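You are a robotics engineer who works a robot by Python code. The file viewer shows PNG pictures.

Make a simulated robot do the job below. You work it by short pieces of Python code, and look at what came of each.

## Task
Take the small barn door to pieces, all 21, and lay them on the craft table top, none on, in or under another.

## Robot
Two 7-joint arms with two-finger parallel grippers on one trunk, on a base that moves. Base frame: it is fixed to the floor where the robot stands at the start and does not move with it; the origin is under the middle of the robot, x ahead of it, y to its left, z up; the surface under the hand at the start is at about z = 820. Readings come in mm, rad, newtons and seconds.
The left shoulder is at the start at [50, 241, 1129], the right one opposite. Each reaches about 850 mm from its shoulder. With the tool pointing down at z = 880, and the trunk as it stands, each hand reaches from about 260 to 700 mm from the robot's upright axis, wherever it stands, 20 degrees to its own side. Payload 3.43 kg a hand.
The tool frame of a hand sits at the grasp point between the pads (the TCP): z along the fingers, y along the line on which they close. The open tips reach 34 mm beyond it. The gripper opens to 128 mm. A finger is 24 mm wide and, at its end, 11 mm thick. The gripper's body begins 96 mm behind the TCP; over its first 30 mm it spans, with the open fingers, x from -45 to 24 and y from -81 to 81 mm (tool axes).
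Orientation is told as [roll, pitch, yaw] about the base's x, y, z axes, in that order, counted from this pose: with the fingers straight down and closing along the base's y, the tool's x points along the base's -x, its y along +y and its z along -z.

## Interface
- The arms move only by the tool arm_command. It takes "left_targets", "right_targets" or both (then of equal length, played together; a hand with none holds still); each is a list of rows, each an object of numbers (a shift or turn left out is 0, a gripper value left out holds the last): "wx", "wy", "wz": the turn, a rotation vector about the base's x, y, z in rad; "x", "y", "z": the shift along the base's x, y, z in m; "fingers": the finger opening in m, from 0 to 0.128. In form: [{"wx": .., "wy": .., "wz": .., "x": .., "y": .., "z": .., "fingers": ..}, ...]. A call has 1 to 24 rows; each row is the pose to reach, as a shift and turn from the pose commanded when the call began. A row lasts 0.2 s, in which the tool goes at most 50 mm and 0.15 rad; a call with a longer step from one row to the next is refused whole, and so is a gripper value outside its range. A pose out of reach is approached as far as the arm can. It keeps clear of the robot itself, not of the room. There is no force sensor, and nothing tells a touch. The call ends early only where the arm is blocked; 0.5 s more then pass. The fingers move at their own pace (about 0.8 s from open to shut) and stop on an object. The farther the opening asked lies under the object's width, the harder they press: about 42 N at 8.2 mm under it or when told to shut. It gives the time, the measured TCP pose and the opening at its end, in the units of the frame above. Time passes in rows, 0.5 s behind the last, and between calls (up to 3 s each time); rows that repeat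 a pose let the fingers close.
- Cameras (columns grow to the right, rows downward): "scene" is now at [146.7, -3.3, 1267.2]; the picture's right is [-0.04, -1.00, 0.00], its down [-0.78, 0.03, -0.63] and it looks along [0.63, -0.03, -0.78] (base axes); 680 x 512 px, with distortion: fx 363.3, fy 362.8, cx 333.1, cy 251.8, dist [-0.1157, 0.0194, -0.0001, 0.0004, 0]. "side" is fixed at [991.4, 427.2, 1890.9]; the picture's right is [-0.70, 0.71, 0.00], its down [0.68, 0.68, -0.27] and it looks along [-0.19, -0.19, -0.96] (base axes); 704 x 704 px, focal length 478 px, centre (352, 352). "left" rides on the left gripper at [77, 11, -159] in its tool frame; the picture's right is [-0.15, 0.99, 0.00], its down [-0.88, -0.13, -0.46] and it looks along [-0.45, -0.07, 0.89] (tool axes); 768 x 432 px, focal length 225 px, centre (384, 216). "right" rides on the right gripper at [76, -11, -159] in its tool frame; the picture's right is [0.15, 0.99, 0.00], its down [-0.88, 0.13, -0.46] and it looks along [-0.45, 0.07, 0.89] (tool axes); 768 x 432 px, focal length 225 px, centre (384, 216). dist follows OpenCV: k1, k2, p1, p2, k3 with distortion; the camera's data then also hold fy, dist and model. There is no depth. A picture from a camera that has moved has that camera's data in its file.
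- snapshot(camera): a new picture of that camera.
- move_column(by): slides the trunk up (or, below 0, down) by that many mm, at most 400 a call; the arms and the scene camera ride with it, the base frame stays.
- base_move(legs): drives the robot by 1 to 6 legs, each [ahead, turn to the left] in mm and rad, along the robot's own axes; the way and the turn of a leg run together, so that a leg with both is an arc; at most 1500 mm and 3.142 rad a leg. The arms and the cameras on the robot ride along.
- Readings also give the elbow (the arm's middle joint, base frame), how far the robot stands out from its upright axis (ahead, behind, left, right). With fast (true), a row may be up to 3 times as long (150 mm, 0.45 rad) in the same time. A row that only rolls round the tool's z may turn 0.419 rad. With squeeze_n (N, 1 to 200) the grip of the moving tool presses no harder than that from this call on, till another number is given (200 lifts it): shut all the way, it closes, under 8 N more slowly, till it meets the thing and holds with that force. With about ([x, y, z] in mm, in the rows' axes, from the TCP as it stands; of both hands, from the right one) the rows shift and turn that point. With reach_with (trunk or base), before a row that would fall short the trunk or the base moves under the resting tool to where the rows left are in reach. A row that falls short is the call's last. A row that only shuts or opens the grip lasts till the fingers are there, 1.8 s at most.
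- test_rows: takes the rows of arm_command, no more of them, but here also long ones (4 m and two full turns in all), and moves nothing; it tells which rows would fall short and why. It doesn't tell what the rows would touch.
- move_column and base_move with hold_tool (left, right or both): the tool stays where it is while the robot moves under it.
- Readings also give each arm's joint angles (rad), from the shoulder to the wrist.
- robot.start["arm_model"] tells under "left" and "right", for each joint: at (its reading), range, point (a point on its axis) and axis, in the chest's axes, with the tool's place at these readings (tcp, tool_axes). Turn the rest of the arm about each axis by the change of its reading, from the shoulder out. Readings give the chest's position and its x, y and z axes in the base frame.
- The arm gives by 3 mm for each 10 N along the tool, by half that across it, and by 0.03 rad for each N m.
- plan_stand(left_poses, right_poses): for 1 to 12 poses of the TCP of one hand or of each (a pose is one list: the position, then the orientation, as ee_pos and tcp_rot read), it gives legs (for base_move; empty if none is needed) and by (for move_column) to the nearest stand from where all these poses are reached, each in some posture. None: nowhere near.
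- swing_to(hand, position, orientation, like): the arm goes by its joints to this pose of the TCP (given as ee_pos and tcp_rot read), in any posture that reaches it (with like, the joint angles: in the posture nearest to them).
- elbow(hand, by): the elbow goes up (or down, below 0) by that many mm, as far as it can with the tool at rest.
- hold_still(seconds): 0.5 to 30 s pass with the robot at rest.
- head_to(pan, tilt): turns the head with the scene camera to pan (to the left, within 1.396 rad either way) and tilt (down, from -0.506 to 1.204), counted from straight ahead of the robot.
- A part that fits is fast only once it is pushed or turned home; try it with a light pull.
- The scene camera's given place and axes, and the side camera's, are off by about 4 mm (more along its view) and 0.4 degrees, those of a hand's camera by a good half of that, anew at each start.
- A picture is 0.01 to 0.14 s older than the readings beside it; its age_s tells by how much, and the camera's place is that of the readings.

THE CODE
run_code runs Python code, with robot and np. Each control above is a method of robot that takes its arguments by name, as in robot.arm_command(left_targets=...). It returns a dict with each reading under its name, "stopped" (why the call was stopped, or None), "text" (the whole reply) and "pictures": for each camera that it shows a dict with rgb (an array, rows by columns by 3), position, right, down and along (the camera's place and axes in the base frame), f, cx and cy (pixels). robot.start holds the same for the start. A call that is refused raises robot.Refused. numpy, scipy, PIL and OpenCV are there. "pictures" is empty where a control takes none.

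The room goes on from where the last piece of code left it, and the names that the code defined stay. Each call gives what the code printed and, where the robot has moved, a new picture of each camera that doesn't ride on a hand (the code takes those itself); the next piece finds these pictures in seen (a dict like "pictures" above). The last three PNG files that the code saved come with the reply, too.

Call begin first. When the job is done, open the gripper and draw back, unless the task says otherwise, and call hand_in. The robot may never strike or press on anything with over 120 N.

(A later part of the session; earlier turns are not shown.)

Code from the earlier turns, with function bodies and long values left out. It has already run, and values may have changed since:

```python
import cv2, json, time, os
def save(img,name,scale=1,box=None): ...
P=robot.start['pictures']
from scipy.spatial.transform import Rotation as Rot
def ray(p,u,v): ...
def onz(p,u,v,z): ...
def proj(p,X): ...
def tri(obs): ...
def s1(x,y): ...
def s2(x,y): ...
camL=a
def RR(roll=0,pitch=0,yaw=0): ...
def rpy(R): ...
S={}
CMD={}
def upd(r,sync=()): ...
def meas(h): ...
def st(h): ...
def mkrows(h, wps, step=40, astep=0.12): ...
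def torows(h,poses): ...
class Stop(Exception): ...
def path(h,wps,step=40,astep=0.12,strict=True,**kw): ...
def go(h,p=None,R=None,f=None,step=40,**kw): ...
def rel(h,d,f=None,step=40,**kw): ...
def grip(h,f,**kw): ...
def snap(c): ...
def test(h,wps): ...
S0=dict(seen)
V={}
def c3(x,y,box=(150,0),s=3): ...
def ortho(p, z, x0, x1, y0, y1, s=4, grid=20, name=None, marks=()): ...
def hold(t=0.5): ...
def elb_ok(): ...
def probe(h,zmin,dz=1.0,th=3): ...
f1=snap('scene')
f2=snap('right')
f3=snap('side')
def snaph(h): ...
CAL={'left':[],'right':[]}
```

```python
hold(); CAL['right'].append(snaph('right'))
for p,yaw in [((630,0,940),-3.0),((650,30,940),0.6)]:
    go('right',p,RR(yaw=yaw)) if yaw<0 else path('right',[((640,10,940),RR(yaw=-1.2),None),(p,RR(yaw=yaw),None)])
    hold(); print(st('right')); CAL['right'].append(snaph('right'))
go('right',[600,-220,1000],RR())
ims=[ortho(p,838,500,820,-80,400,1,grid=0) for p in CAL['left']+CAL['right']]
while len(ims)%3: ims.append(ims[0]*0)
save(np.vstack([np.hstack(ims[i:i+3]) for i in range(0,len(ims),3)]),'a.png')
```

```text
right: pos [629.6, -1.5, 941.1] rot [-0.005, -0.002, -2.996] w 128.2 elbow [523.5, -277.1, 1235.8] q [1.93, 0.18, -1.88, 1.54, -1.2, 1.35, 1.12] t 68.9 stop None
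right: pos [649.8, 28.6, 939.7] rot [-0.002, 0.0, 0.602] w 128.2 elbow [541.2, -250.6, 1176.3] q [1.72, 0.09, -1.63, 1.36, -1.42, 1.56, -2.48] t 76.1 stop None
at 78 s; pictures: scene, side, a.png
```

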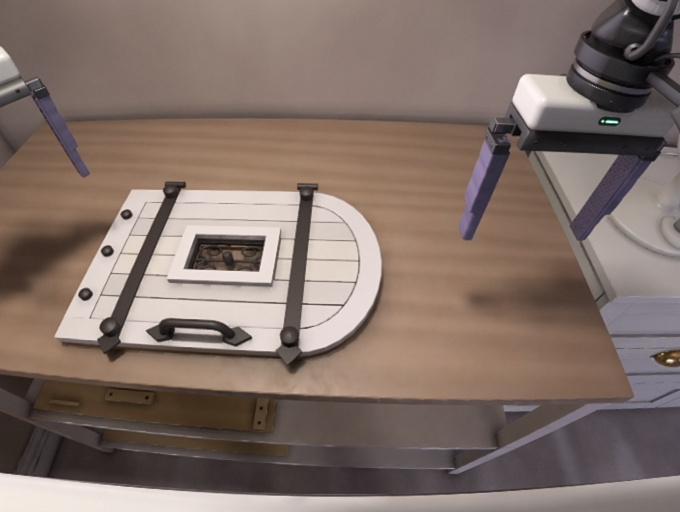

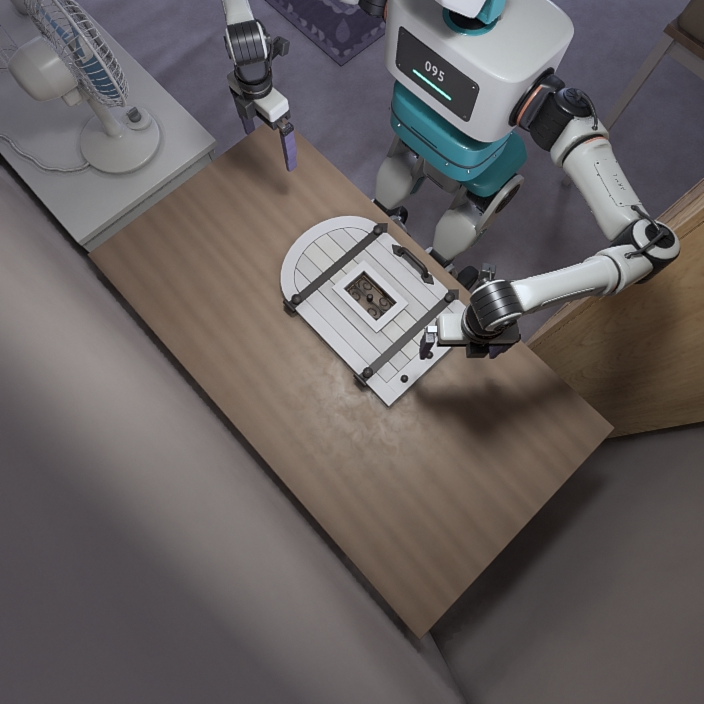

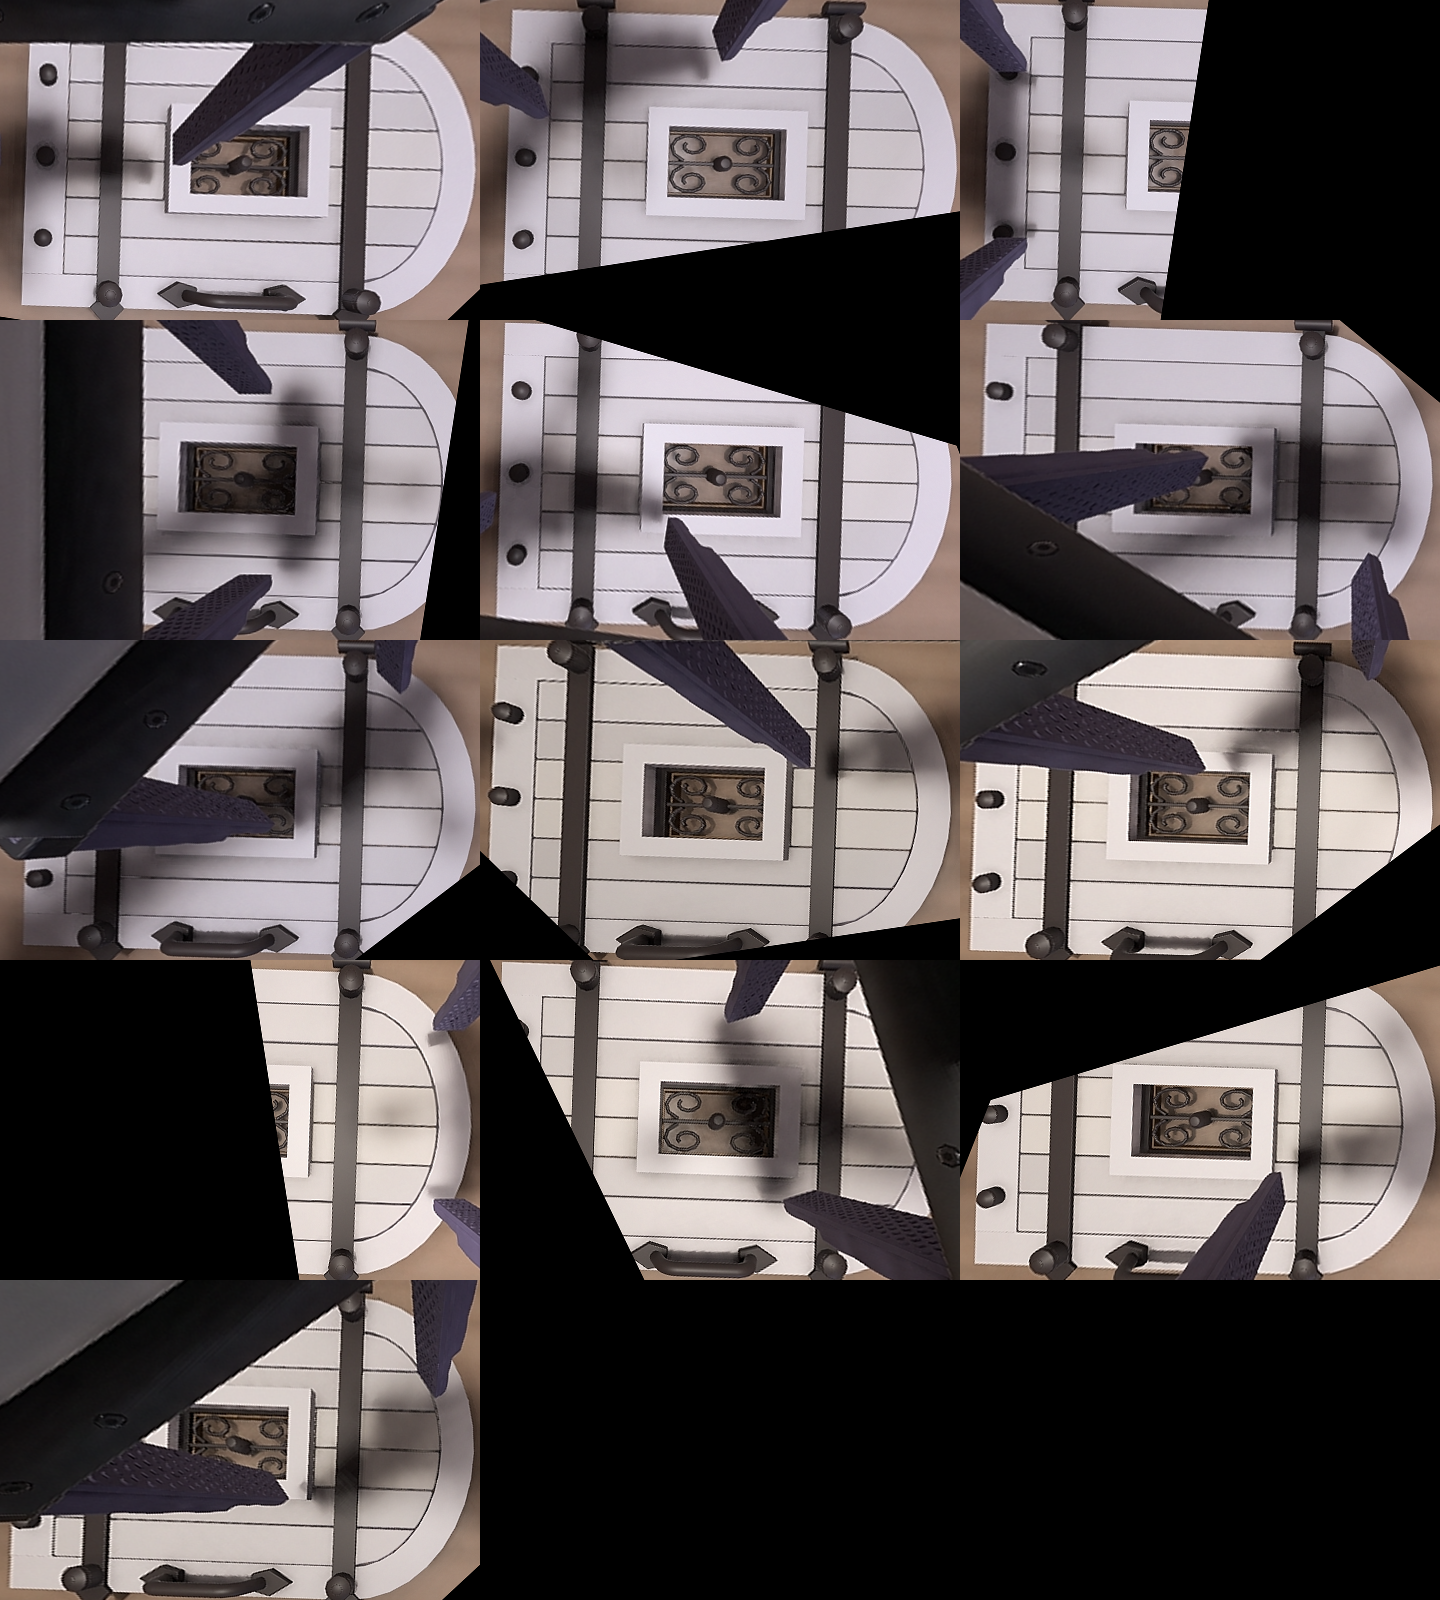

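```python
from scipy.optimize import least_squares
pts0=[(547,337),(585.4,335.6),(624.2,334.6),(662.8,333.3),(701.2,332.2),(739.5,331),(778,330),(575,-13),(612.5,-33),(651,-40),(689,-35),(727,-19)]
def lines(p,x,y,r,s=3,z=838):
    im=ortho(p,z,x-r,x+r,y-r,y+r,s,grid=0); g=cv2.cvtColor(im,cv2.COLOR_RGB2GRAY).astype(np.float32)
    cl=cv2.morphologyEx(g,cv2.MORPH_CLOSE,np.ones((13,13),np.uint8))
    return cv2.GaussianBlur((cl-g)/(cl+10),(0,0),1.5),im
def templ(i,r=11,s=3):
    x,y=pts0[i]; T=np.zeros((2*r*s,2*r*s),np.float32); c=np.array([r*s-.5,r*s-.5])
    def ln(dx,dy): # direction in base
        e=c+np.array([-dy,-dx])*r*s*2; cv2.line(T,tuple((c*16).astype(int)),tuple((e*16).astype(int)),1,3,cv2.LINE_8,4)
    a=-0.028; ex=np.array([np.cos(a),np.sin(a)]); ey=np.array([-np.sin(a),np.cos(a)])
    if i<7:
        ln(*(-ey))
        if i>0: ln(*(-ex))
        if i<6: ln(*ex)
    else:
        ln(*ey); n=np.array([x-654,y-75.]); n/=np.linalg.norm(n); ln(n[1],-n[0]); ln(-n[1],n[0])
    return cv2.GaussianBlur(T,(0,0),1.5)
allv=CAL['left']+CAL['right']; obs=[]
for vi,p in enumerate(allv):
    for i,(x,y) in enumerate(pts0):
        uv=proj(p,[x,y,838])[0]
        if not(15<uv[0]<753 and 15<uv[1]<260): continue
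        L,im=lines(p,x,y,24); m=cv2.matchTemplate(L,templ(i),cv2.TM_CCOEFF_NORMED); _,mx,_,loc=cv2.minMaxLoc(m)
        if mx<0.68 or im[40:-40,40:-40].mean()<90: continue
        X=[x-(loc[1]-39)/3,y-(loc[0]-39)/3,838]; obs.append((vi,i,*proj(p,X)[0],mx))
print(len(obs),[sum(o[0]==v for o in obs) for v in range(len(allv))])
MOUNT={'left':np.zeros(7),'right':np.zeros(7)}
def fix(p,m=None):
    m=MOUNT[p['hand']] if m is None else m
    A=np.stack([p['right'],p['down'],p['along']],1); A2=A@Rot.from_rotvec(m[3:6]).as_matrix()
    q=dict(p); q['position']=np.array(p['position'])+A@m[:3]; q['right'],q['down'],q['along']=A2.T; q['f']=p['f']*(1+m[6]); return q
def res(v,ret=False):
    M={'left':v[:7],'right':v[7:14]}; zz=v[14]; X=v[15:15+24].reshape(-1,2); out=[]
    D=v[39:].reshape(-1,6)
    F=[fix(p,M[p['hand']]+np.r_[D[k],0]) for k,p in enumerate(allv)]
    for vi,i,u,w,mx in obs: out+=list((proj(F[vi],[*X[i],zz])[0]-[u,w])/0.4)
    if ret: return np.array(out).reshape(-1,2)*0.4
    for m in M.values(): out+=list(m/np.array([3,3,3,.005,.005,.005,.0005]))
    out+=list((D/np.array([.4,.4,.4,.002,.002,.002])).ravel())
    return np.array(out)
v0=np.r_[np.zeros(14),838,np.array(pts0).ravel(),np.zeros(6*len(allv))]
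sol=least_squares(res,v0,loss='soft_l1',x_scale='jac'); v=sol.x
print(np.round(v[:7],4).tolist(),np.round(v[7:14],4).tolist(),v[14]); print(v[15:39].reshape(-1,2)); print(np.abs(res(v,True)).mean(),np.abs(res(v,True)).max())
print(np.round(v[39:].reshape(-1,6)*[1,1,1,1e3,1e3,1e3],1))
```

```text
84 [9, 7, 7, 3, 9, 7, 5, 10, 7, 5, 3, 9, 3]
[3.0705, 2.8103, -0.7158, -0.0023, -0.0019, 0.0052, 0.0] [-1.8442, 0.9161, 3.3688, -0.0014, -0.0022, 0.0012, 0.0] 840.577695623744
[[549.1 339.3]
 [587.3 337.9]
 [625.7 336.5]
 [664.2 335.1]
 [702.7 333.8]
 [741.2 332.5]
 [779.5 331.1]
 [574.8 -14.3]
 [612.6 -32.5]
 [651.1 -38.9]
 [689.8 -35.2]
 [728.6 -19.9]]
0.09301763119660975 0.38227607283943144
[[-0.  -0.  -0.3  0.4  0.2 -1.4]
 [ 0.1  0.2 -0.2 -0.8 -0.2  0.6]
 [ 0.1  0.1  0.1 -0.9  1.   0.6]
 [-0.  -0.  -0.2  0.9 -0.2  0. ]
 [ 0.3 -0.2  0.7  0.   0.2  0.1]
 [-0.2  0.1  0.5 -0.9 -0.1 -0.2]
 [-0.3 -0.1 -0.2  0.8 -1.3  0.6]
 [-0.   0.   0.1 -0.1 -0.5 -0.2]
 [-0.3 -0.1 -0.2  1.  -1.3 -0.1]
 [ 0.   0.  -0.  -0.2 -0.   0. ]
 [ 0.1  0.   0.1 -0.4  1.5 -0.7]
 [-0.1 -0.1 -0.1  0.6 -0.9  0.9]
 [ 0.2  0.1  0.1 -1.2  0.9  0.4]]
at 78 s; pictures: none, as the robot has not moved
```

```python
MOUNT['left']=v[:7].copy(); MOUNT['right']=v[7:14].copy(); JP=np.c_[v[15:39].reshape(-1,2),np.full(12,v[14])]; DZ=v[14]
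pts0=[tuple(x) for x in JP[:,:2]]
def look(h):
    p=snap(h); p['hand']=h
    if h in('left','right'): p['tcp']=meas(h)
    return fix(p) if h in MOUNT else p
for nm,p in [('side',P['side']),('scene',S0['scene'] if 'scene' in S0 else seen['scene'])]:
    p=dict(p); p['hand']=nm; ob=[]
    for i,(x,y) in enumerate(pts0):
        L,im=lines(p,x,y,24,z=DZ); m=cv2.matchTemplate(L,templ(i),cv2.TM_CCOEFF_NORMED); _,mx,_,loc=cv2.minMaxLoc(m)
        if mx>0.55: ob.append((i,proj(p,[x-(loc[1]-39)/3,y-(loc[0]-39)/3,DZ])[0],mx))
    f=lambda m: np.r_[np.concatenate([(proj(fix(p,np.r_[m,0]),JP[i])[0]-uv)/0.4 for i,uv,_ in ob]),m/np.array([4,4,6,.007,.007,.007])]
    s=least_squares(f,np.zeros(6),loss='soft_l1',x_scale='jac'); MOUNT[nm]=np.r_[s.x,0]; print(nm,len(ob),np.round(s.x,4).tolist(),np.abs(s.fun[:-6]).mean()*.4)
FL=[fix(p) for p in CAL['left']]; FR=[fix(p) for p in CAL['right']]
ortho(FL[2],847,500,830,230,400,4,name='a.png'); ortho(FL[1],851,580,830,20,320,4,name='b.png'); ortho(FR[2],856,490,830,-90,100,4,name='c.png');
```

```text
side 12 [1.6002, 0.7637, -4.8142, -0.0015, 0.0027, 0.0005] 0.05927138788383838
scene 12 [-0.3423, 2.4416, -4.4951, 0.0015, 0.0005, -0.0025] 0.14318273083614605
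at 78 s; pictures: a.png, b.png, c.png
```

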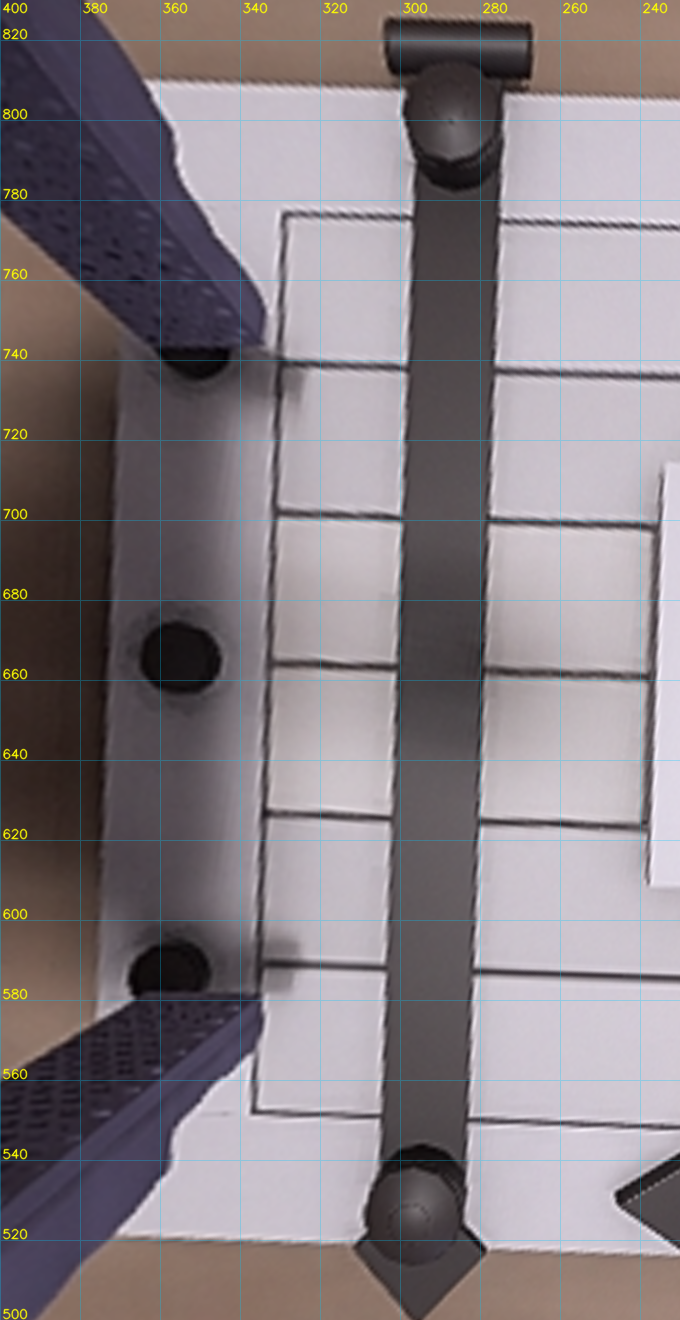

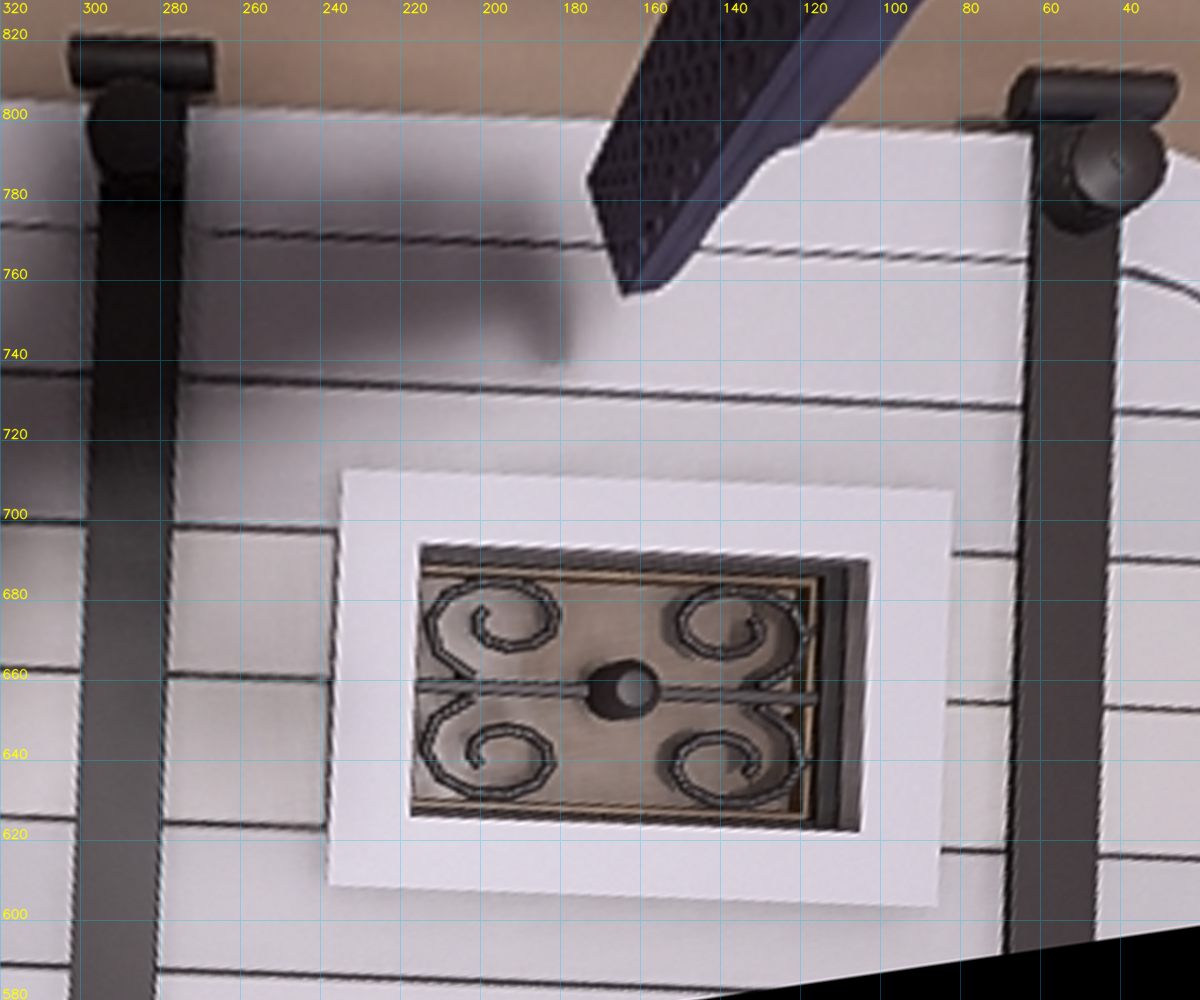

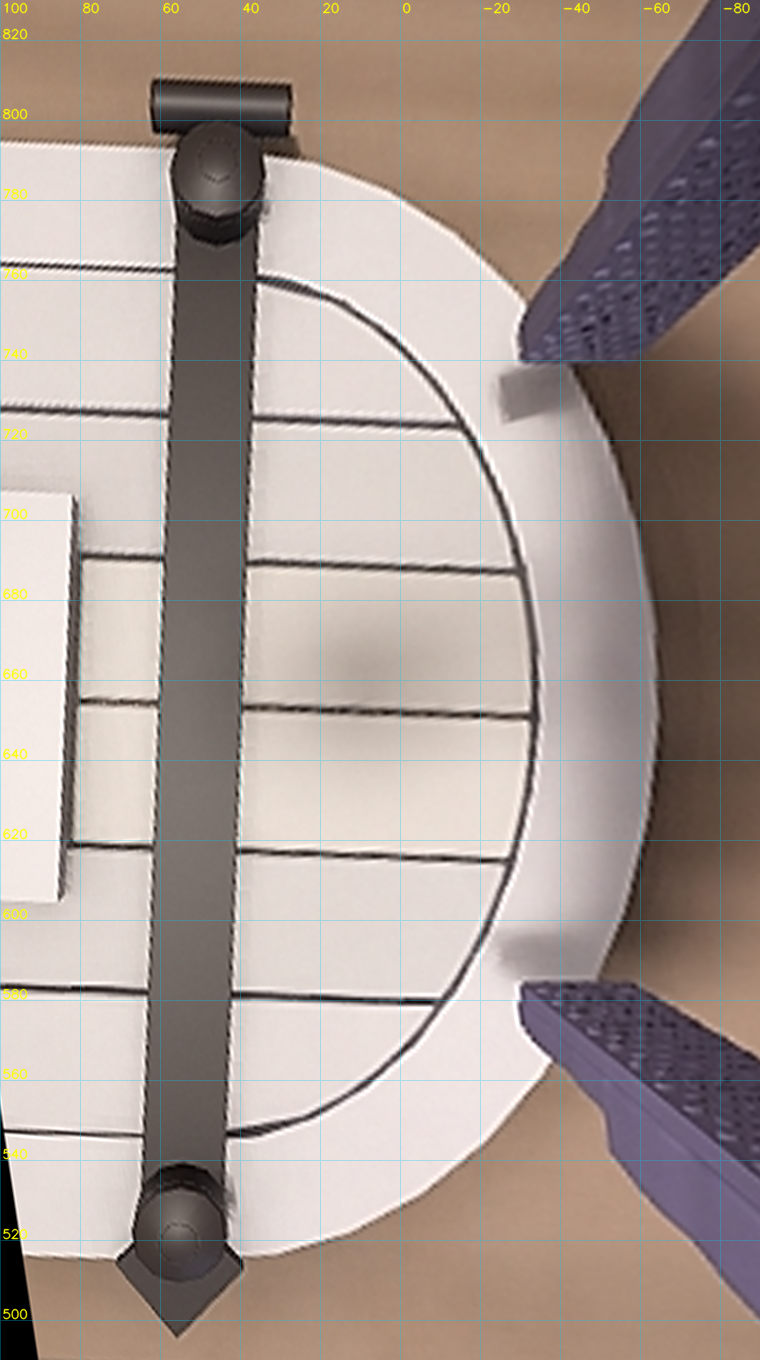

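```python
DA=-0.0356; DO=np.array([664.2,335.1])
def D(u,v,z=0): # door coords: u across (+x), v along (+y, 0 at rail's inner edge)
    c,s=np.cos(DA),np.sin(DA); return np.array([DO[0]+c*u-s*v,DO[1]+s*u+c*v,z])
def Dinv(p):
    c,s=np.cos(DA),np.sin(DA); d=np.array(p[:2])-DO; return np.array([c*d[0]+s*d[1],-s*d[0]+c*d[1]])
go('left',[640,300,1000],RR(yaw=0.8)); print(st('left'),elb_ok())
r=upd(robot.elbow(hand='left',by=130),('left',)); print(r['text'])
for p in [(640,340,950),(640,400,920),(600,400,920),(650,200,950),(640,380,920)]:
    go('left',p,RR(yaw=0.8)); print(st('left'),elb_ok())
    if elb_ok()<45: break
```

```text
left: pos [641.3, 299.9, 1002.7] rot [0.003, -0.002, 0.797] w 127.7 elbow [411.7, 487.7, 1190.0] q [1.86, 0.99, -1.62, 1.74, -1.38, 1.73, -1.58] t 79.0 stop None 75
time: 80.8
left_ee_pos: [641.8, 300.3, 1002.7]
left_tcp_rot: [0.002, 0.001, 0.797]
left_gripper_width: 127.7
left_joint angles: [2.503, 0.747, -2.55, 1.735, -0.958, 1.283, -1.775]
left_elbow: [388.5, 444.5, 1311.9]
right_ee_pos: [597.8, -218.9, 1001.4]
right_tcp_rot: [0.001, 0.002, 0.003]
right_gripper_width: 128.2
right_joint angles: [1.897, 0.881, -1.63, 1.925, -1.307, 1.677, -2.094]
right_elbow: [433.4, -466.7, 1199.6]
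trunk travel left (down, up): [-304.0, 97.0]
robot x, y, heading: [183.5, 1.3, -0.002]
stands out: [525.0, 280.0, 518.0, 529.0]
chest position: [181.9, 1.3, 1133.7]
chest axes: [[1.0, -0.0023, -0.0001], [0.0023, 1.0, -0.0002], [0.0001, 0.0002, 1.0]]
head pan, tilt: [0.002, 0.901]
left: pos [636.4, 339.7, 948.3] rot [0.001, 0.003, 0.797] w 127.7 elbow [381.8, 483.3, 1260.0] q [2.34, 0.94, -2.45, 1.77, -1.18, 1.3, -1.77] t 81.7 stop None 49
left: pos [636.5, 399.1, 919.0] rot [-0.001, 0.005, 0.795] w 127.7 elbow [362.7, 513.7, 1209.3] q [2.18, 1.12, -2.3, 1.69, -1.33, 1.38, -1.89] t 82.5 stop None 20
at 82 s; pictures: scene, side
```

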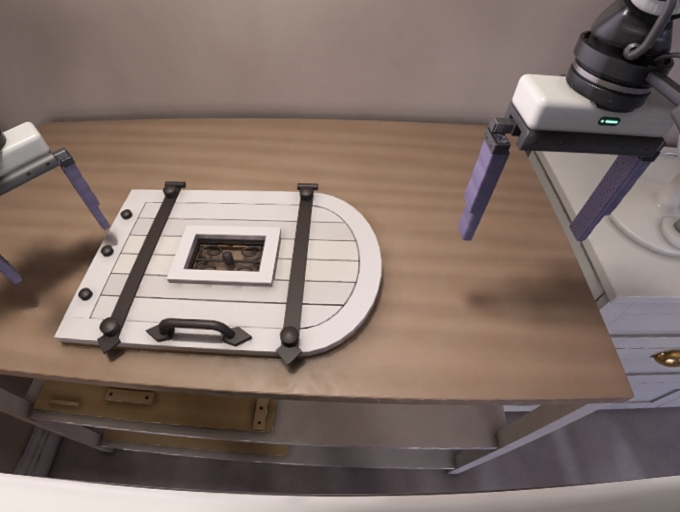

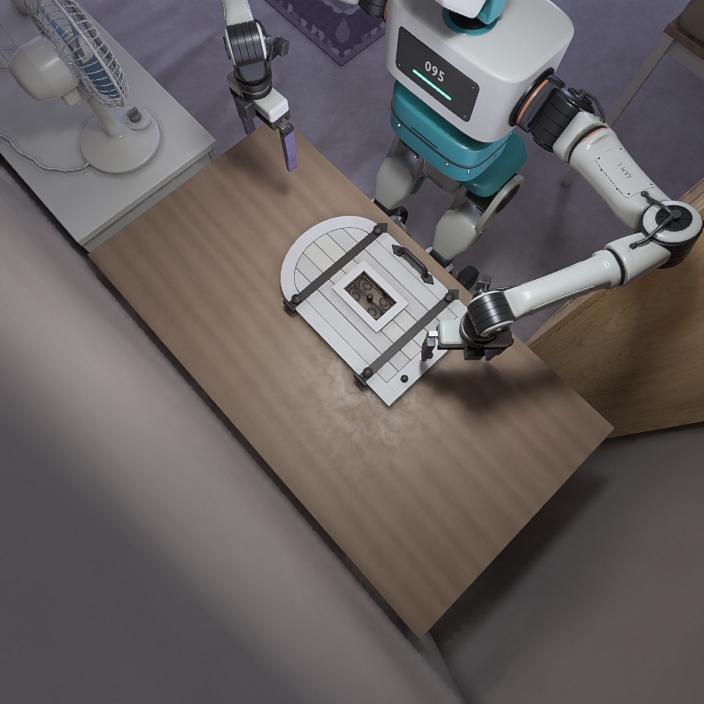

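```python
go('left',[680,220,1000],RR(yaw=0)); print(st('left'),elb_ok())
w1=look('left'); save(w1['rgb'],'b.png',2)
upd(robot.head_to(pan=1.39,tilt=0.5)); w2=look('scene'); save(w2['rgb'],'a.png',2)
upd(robot.head_to(pan=0,tilt=0.9))
def vplane(p,a,b):
    o,d1=ray(p,*a); _,d2=ray(p,*b); n=np.cross(d1,d2); n/=np.linalg.norm(n); return n,n@o
cl=dict(camL); cl['hand']='scene'; cl=fix(cl)
n1,c1=vplane(cl,(262/1.5,0),(375/1.5,590/1.5))
sdf=fix(dict(P['side'],hand='side'))
n2,c2=vplane(sdf,(527,343),(704,197))
for z in (600,1150): print(np.linalg.solve([n1[:2],n2[:2]],[c1-n1[2]*z,c2-n2[2]*z]))
```

```text
left: pos [679.1, 218.8, 997.5] rot [-0.002, 0.004, 0.006] w 127.7 elbow [461.2, 421.4, 1242.0] q [2.05, 0.69, -1.94, 1.57, -1.2, 1.52, -2.33] t 84.4 stop None 148
[264.1 525.4]
[265.9 521.4]
at 88 s; pictures: scene, side, b.png, a.png
```

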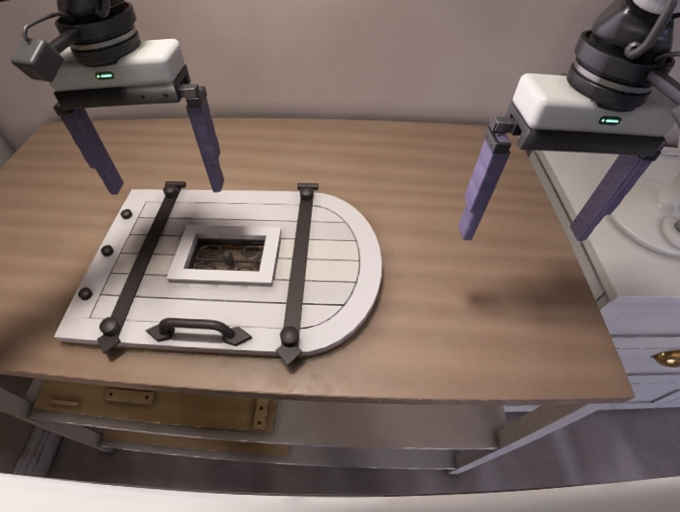

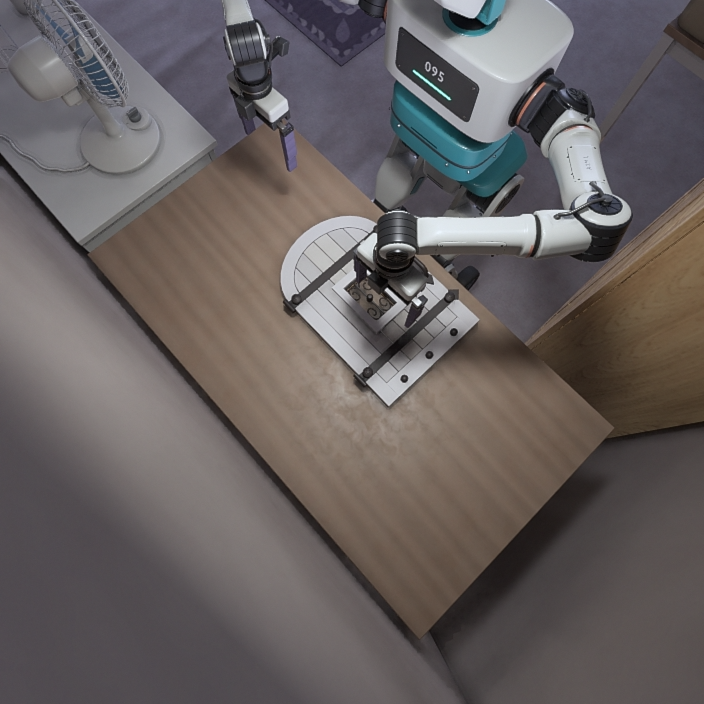

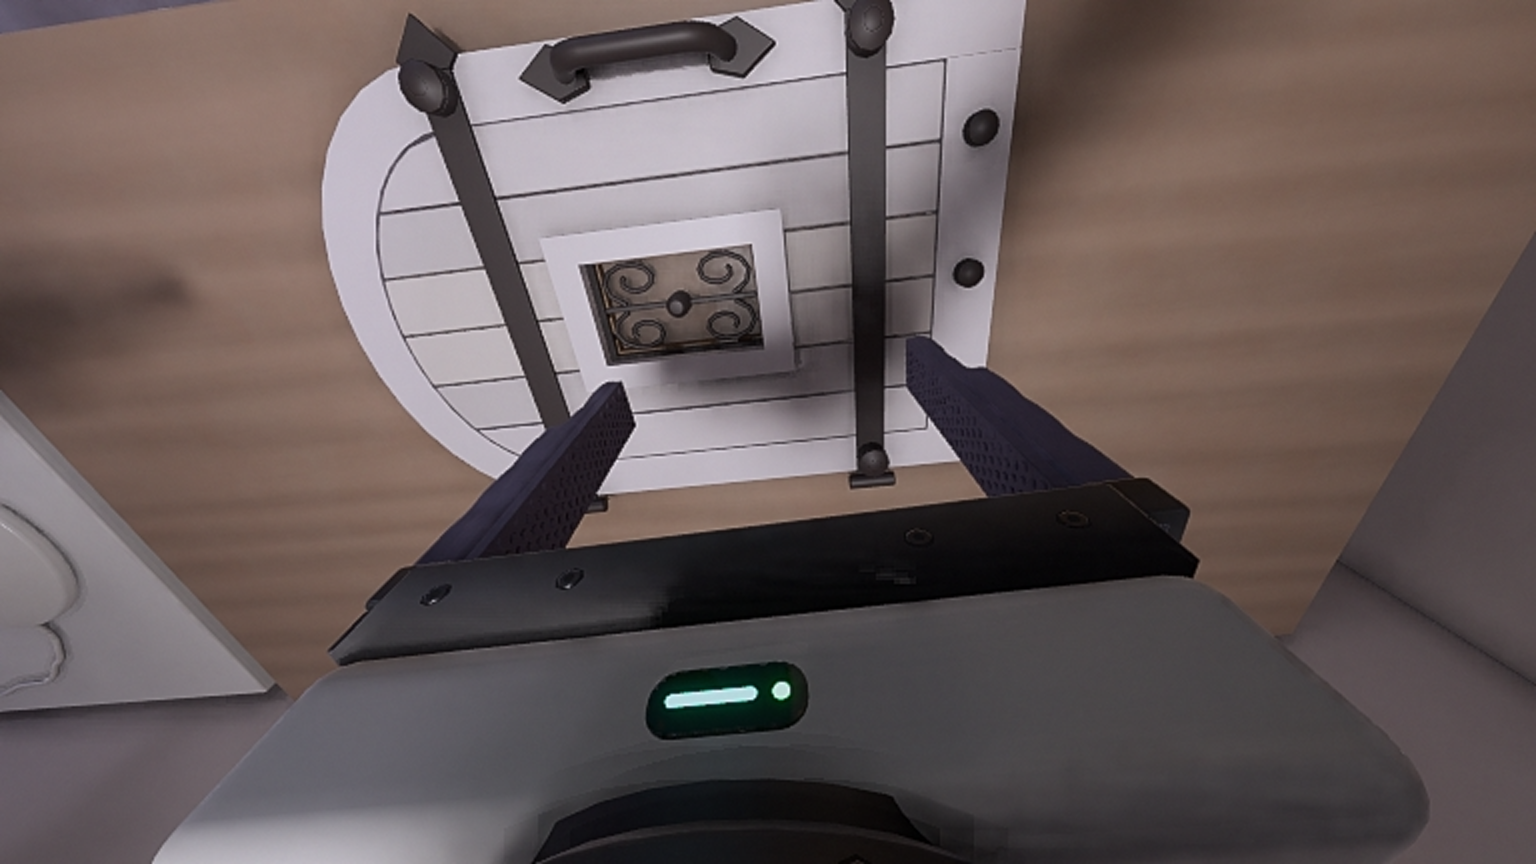

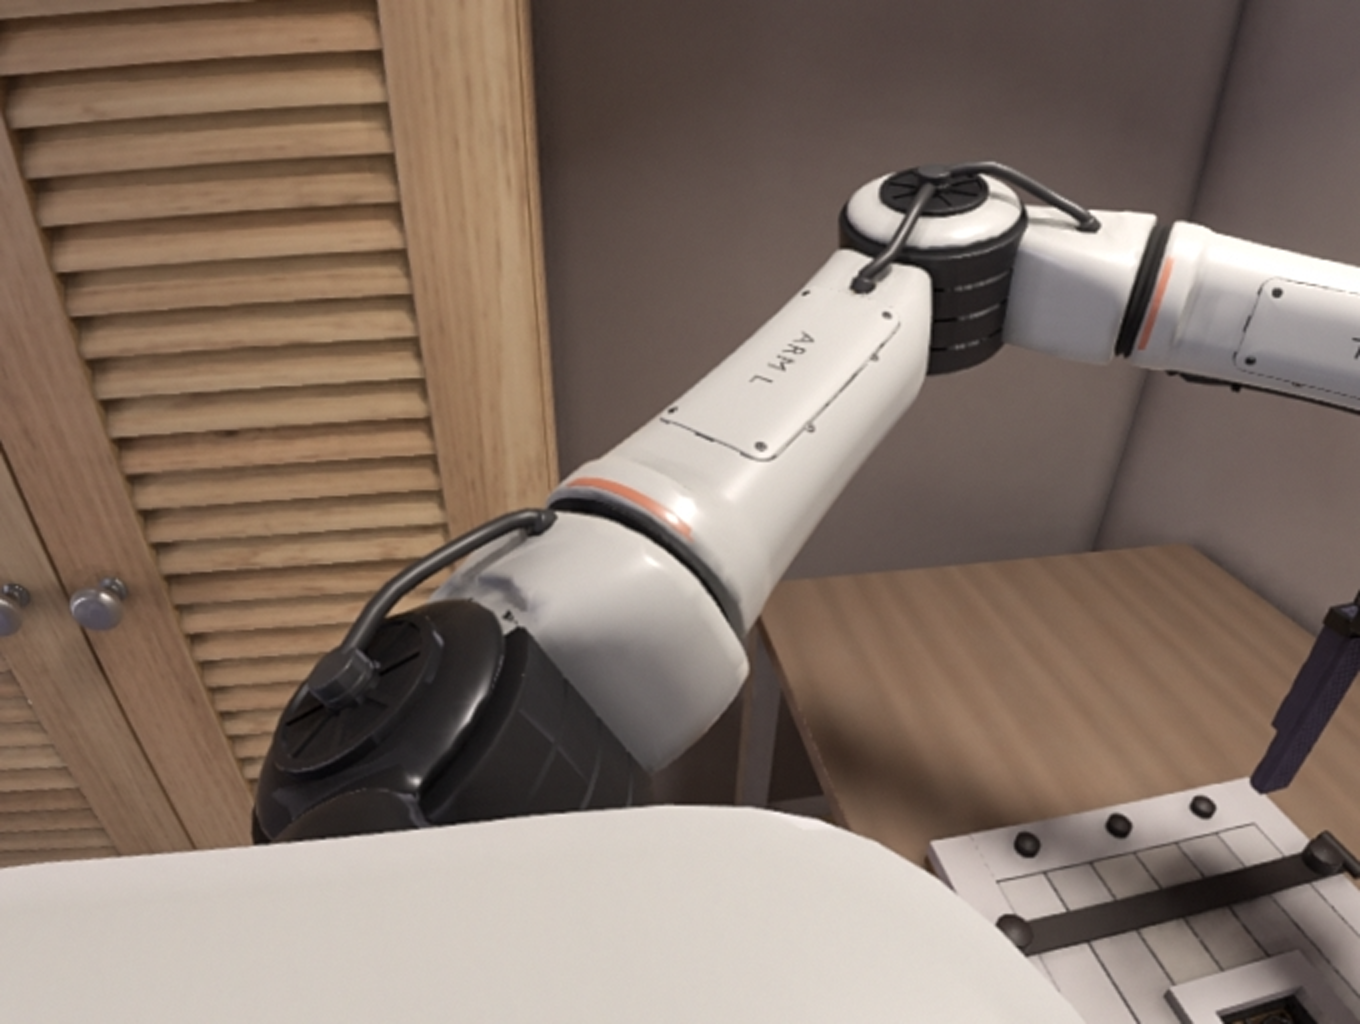

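```python
def elb_ok():
    e=np.array(S['left_elbow']); d=np.hypot(max(0,e[0]-268),max(0,522-e[1])); return round(d-67)
print(onz(sdf,590,150,0),onz(sdf,567,183,0))
r=upd(robot.base_move(legs=[[-230,0],[0,-0.7],[200,0],[0,0.667]]),('left','right')); print(r['text'])
```

```text
[-859.5  164.1    0. ] [-643.   197.6    0. ]
time: 95.1
left_ee_pos: [610.9, 73.9, 997.1]
left_tcp_rot: [-0.003, 0.004, -0.021]
left_gripper_width: 127.7
left_joint angles: [2.046, 0.689, -1.934, 1.574, -1.206, 1.525, -2.323]
left_elbow: [396.5, 286.2, 1240.4]
right_ee_pos: [516.0, -359.5, 1001.9]
right_tcp_rot: [0.0, 0.0, -0.025]
right_gripper_width: 128.2
right_joint angles: [1.897, 0.88, -1.625, 1.923, -1.307, 1.682, -2.093]
right_elbow: [344.3, -603.2, 1199.7]
trunk travel left (down, up): [-303.0, 98.0]
robot x, y, heading: [109.1, -127.9, -0.034]
stands out: [545.0, 280.0, 496.0, 529.0]
chest position: [106.4, -129.6, 1130.1]
chest axes: [[0.9995, -0.032, 0.0], [0.032, 0.9995, -0.0002], [0.0, 0.0002, 1.0]]
head pan, tilt: [0.002, 0.901]
at 95 s; pictures: scene, side
```

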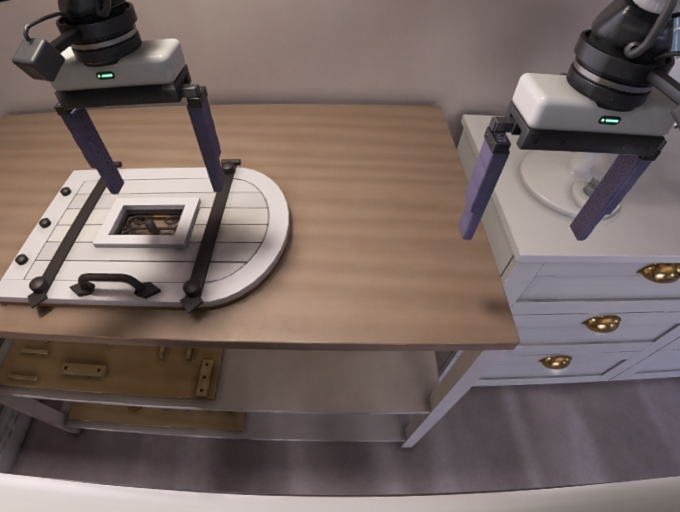

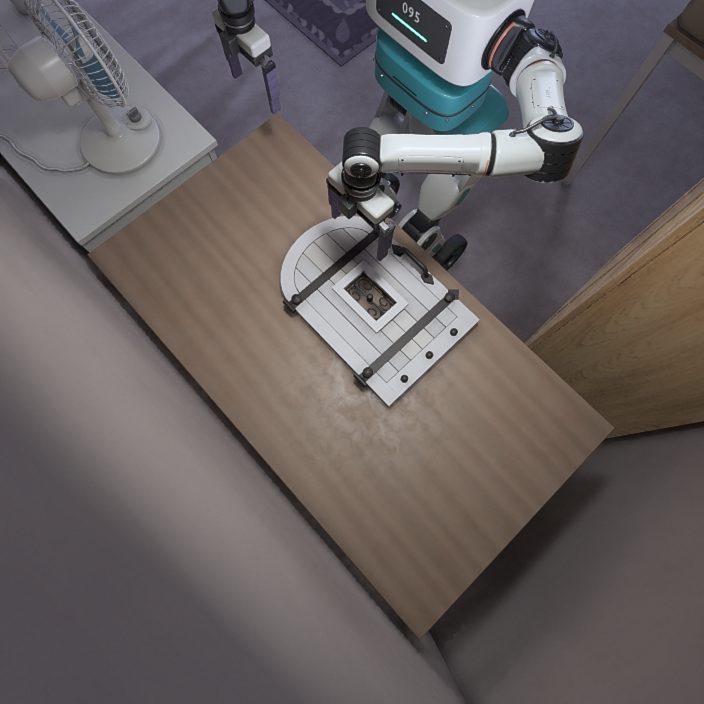

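```python
r=upd(robot.base_move(legs=[[70,0]]),('left','right')); print(r['text'])
upd(robot.head_to(pan=0.45,tilt=0.85))
YW=np.pi/2+DA
go('left',[658,160,935],RR(yaw=YW),128); hold(); print(st('left'),elb_ok())
a=look('left'); ortho(a,851,570,750,40,260,5,name='a.png',marks=[(658,159.9),(608.7,237.5),(712.5,234.2),(707,82),(603.5,85.7)]);
```

```text
time: 96.3
left_ee_pos: [679.4, 73.8, 997.6]
left_tcp_rot: [-0.003, 0.004, -0.021]
left_gripper_width: 127.7
left_joint angles: [2.046, 0.689, -1.936, 1.574, -1.206, 1.525, -2.323]
left_elbow: [464.7, 284.7, 1238.5]
right_ee_pos: [584.1, -361.5, 1002.0]
right_tcp_rot: [0.0, 0.0, -0.025]
right_gripper_width: 128.2
right_joint angles: [1.897, 0.88, -1.625, 1.923, -1.307, 1.682, -2.094]
right_elbow: [411.3, -603.0, 1197.9]
trunk travel left (down, up): [-303.0, 98.0]
robot x, y, heading: [175.0, -130.2, -0.035]
stands out: [546.0, 280.0, 495.0, 529.0]
chest position: [175.3, -130.2, 1131.6]
chest axes: [[0.9995, -0.0319, -0.0005], [0.0319, 0.9995, 0.0], [0.0005, 0.0, 1.0]]
head pan, tilt: [0.002, 0.901]
left: pos [657.6, 158.2, 934.3] rot [-0.003, 0.0, 1.536] w 127.7 elbow [424.1, 336.7, 1223.1] q [2.09, 0.92, -2.15, 1.72, -1.29, 1.38, -0.89] t 101.2 stop None 175
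at 101 s; pictures: scene, side, a.png
```

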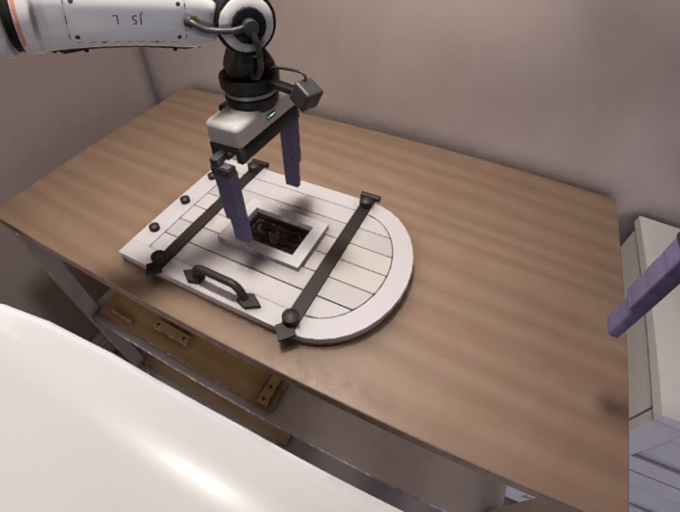

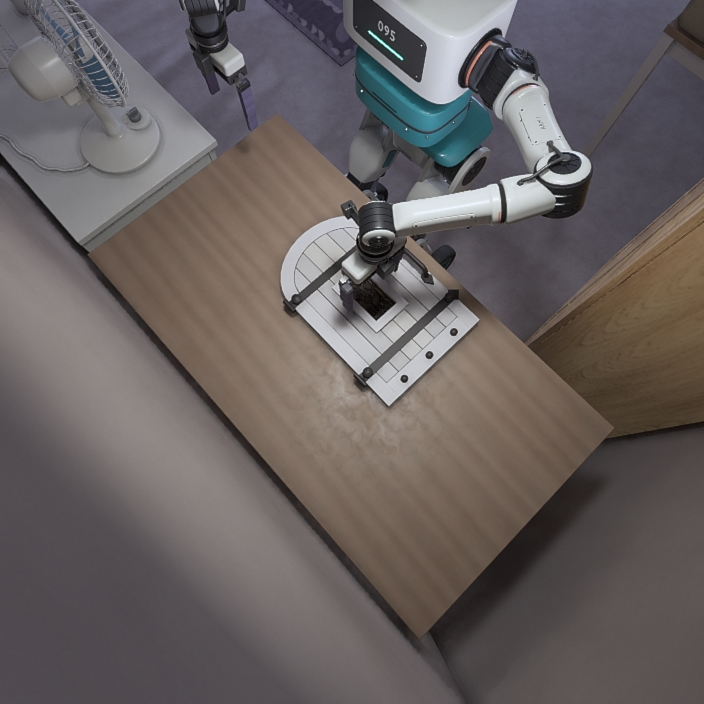

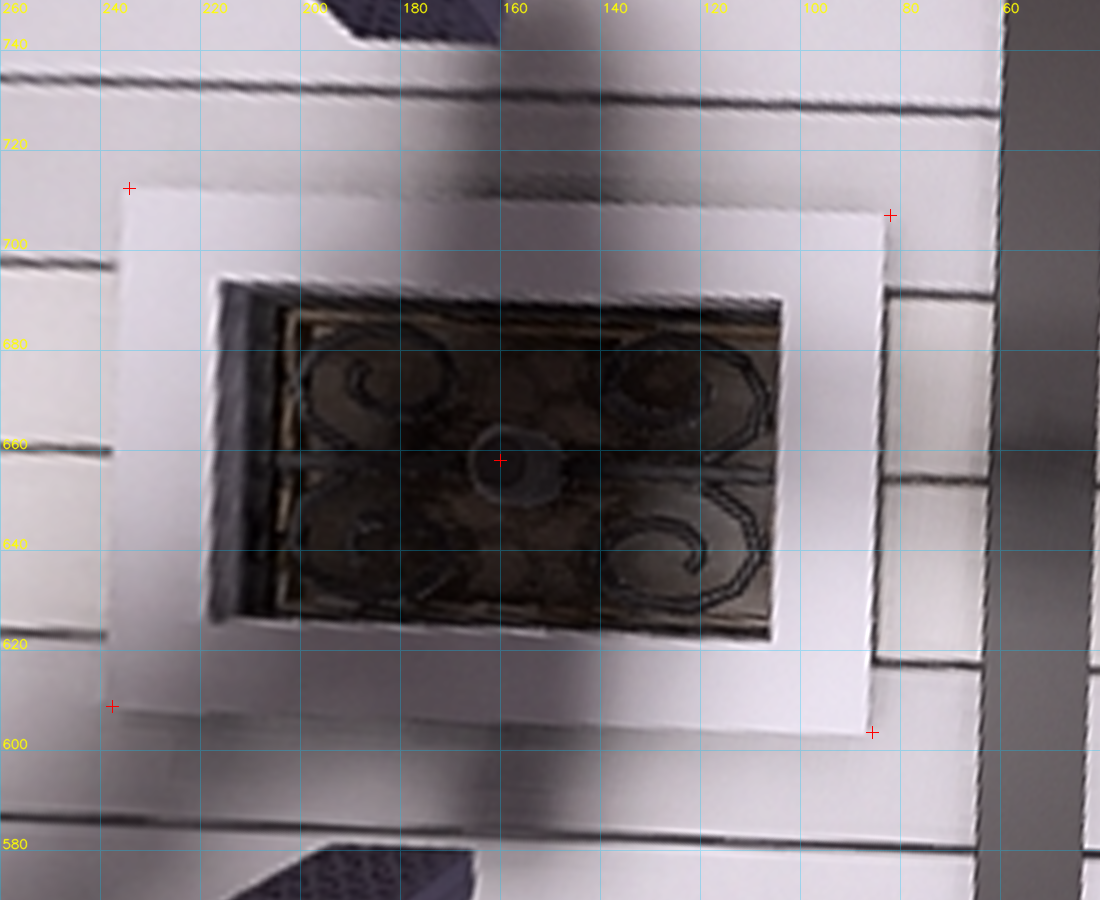

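```python
def fine(h,p,R=None,tol=0.8,n=3,axes=(1,1,1),step=15):
    p=np.array(p,float); go(h,p,R,step=step)
    for i in range(n):
        e=(p-meas(h)[0])*axes
        if np.abs(e).max()<tol: break
        if np.abs(CMD[h][0]+e*0.7-p).max()>4: break
        rel(h,e*0.7)
    return meas(h)[0]
def pull(h,total,dz=2.5,lim=7):
    z0=meas(h)[0][2]; c0=CMD[h][0][2]; out=[]
    while CMD[h][0][2]-c0<total-1e-6:
        rel(h,[0,0,dz]); c=CMD[h][0][2]-c0; m=meas(h)[0][2]-z0
        out.append((round(float(c),1),round(float(m),1),S[h+'_gripper_width']))
        if c-m>lim: break
    return out
go('left',[658,160.5,895],step=20)
print(fine('left',[658,160.5,876.5]))
print(grip('left',0,squeeze_n=25)); print(st('left'))
print(pull('left',10)); print(st('left'))
a=look('left'); save(a['rgb'],'a.png',3,(150,0,650,300))
b=look('scene'); save(b['rgb'],'b.png',4,(110,130,430,360))
```

```text
[658.1 160.6 877.6]
102.9
left: pos [659.7, 158.5, 878.3] rot [0.001, -0.001, 1.536] w 102.9 elbow [431.7, 336.7, 1199.2] q [1.97, 0.91, -2.17, 1.72, -1.36, 1.26, -0.87] t 105.7 stop None
[(2.5, 0.1, 102.9), (5.0, 0.1, 102.9), (7.5, 2.2, 102.9), (10.0, 5.6, 102.9)]
left: pos [658.8, 158.7, 883.9] rot [-0.001, -0.002, 1.536] w 102.9 elbow [432.4, 336.5, 1201.2] q [1.98, 0.92, -2.17, 1.72, -1.36, 1.28, -0.87] t 107.7 stop None
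at 108 s; pictures: scene, side, a.png, b.png
```

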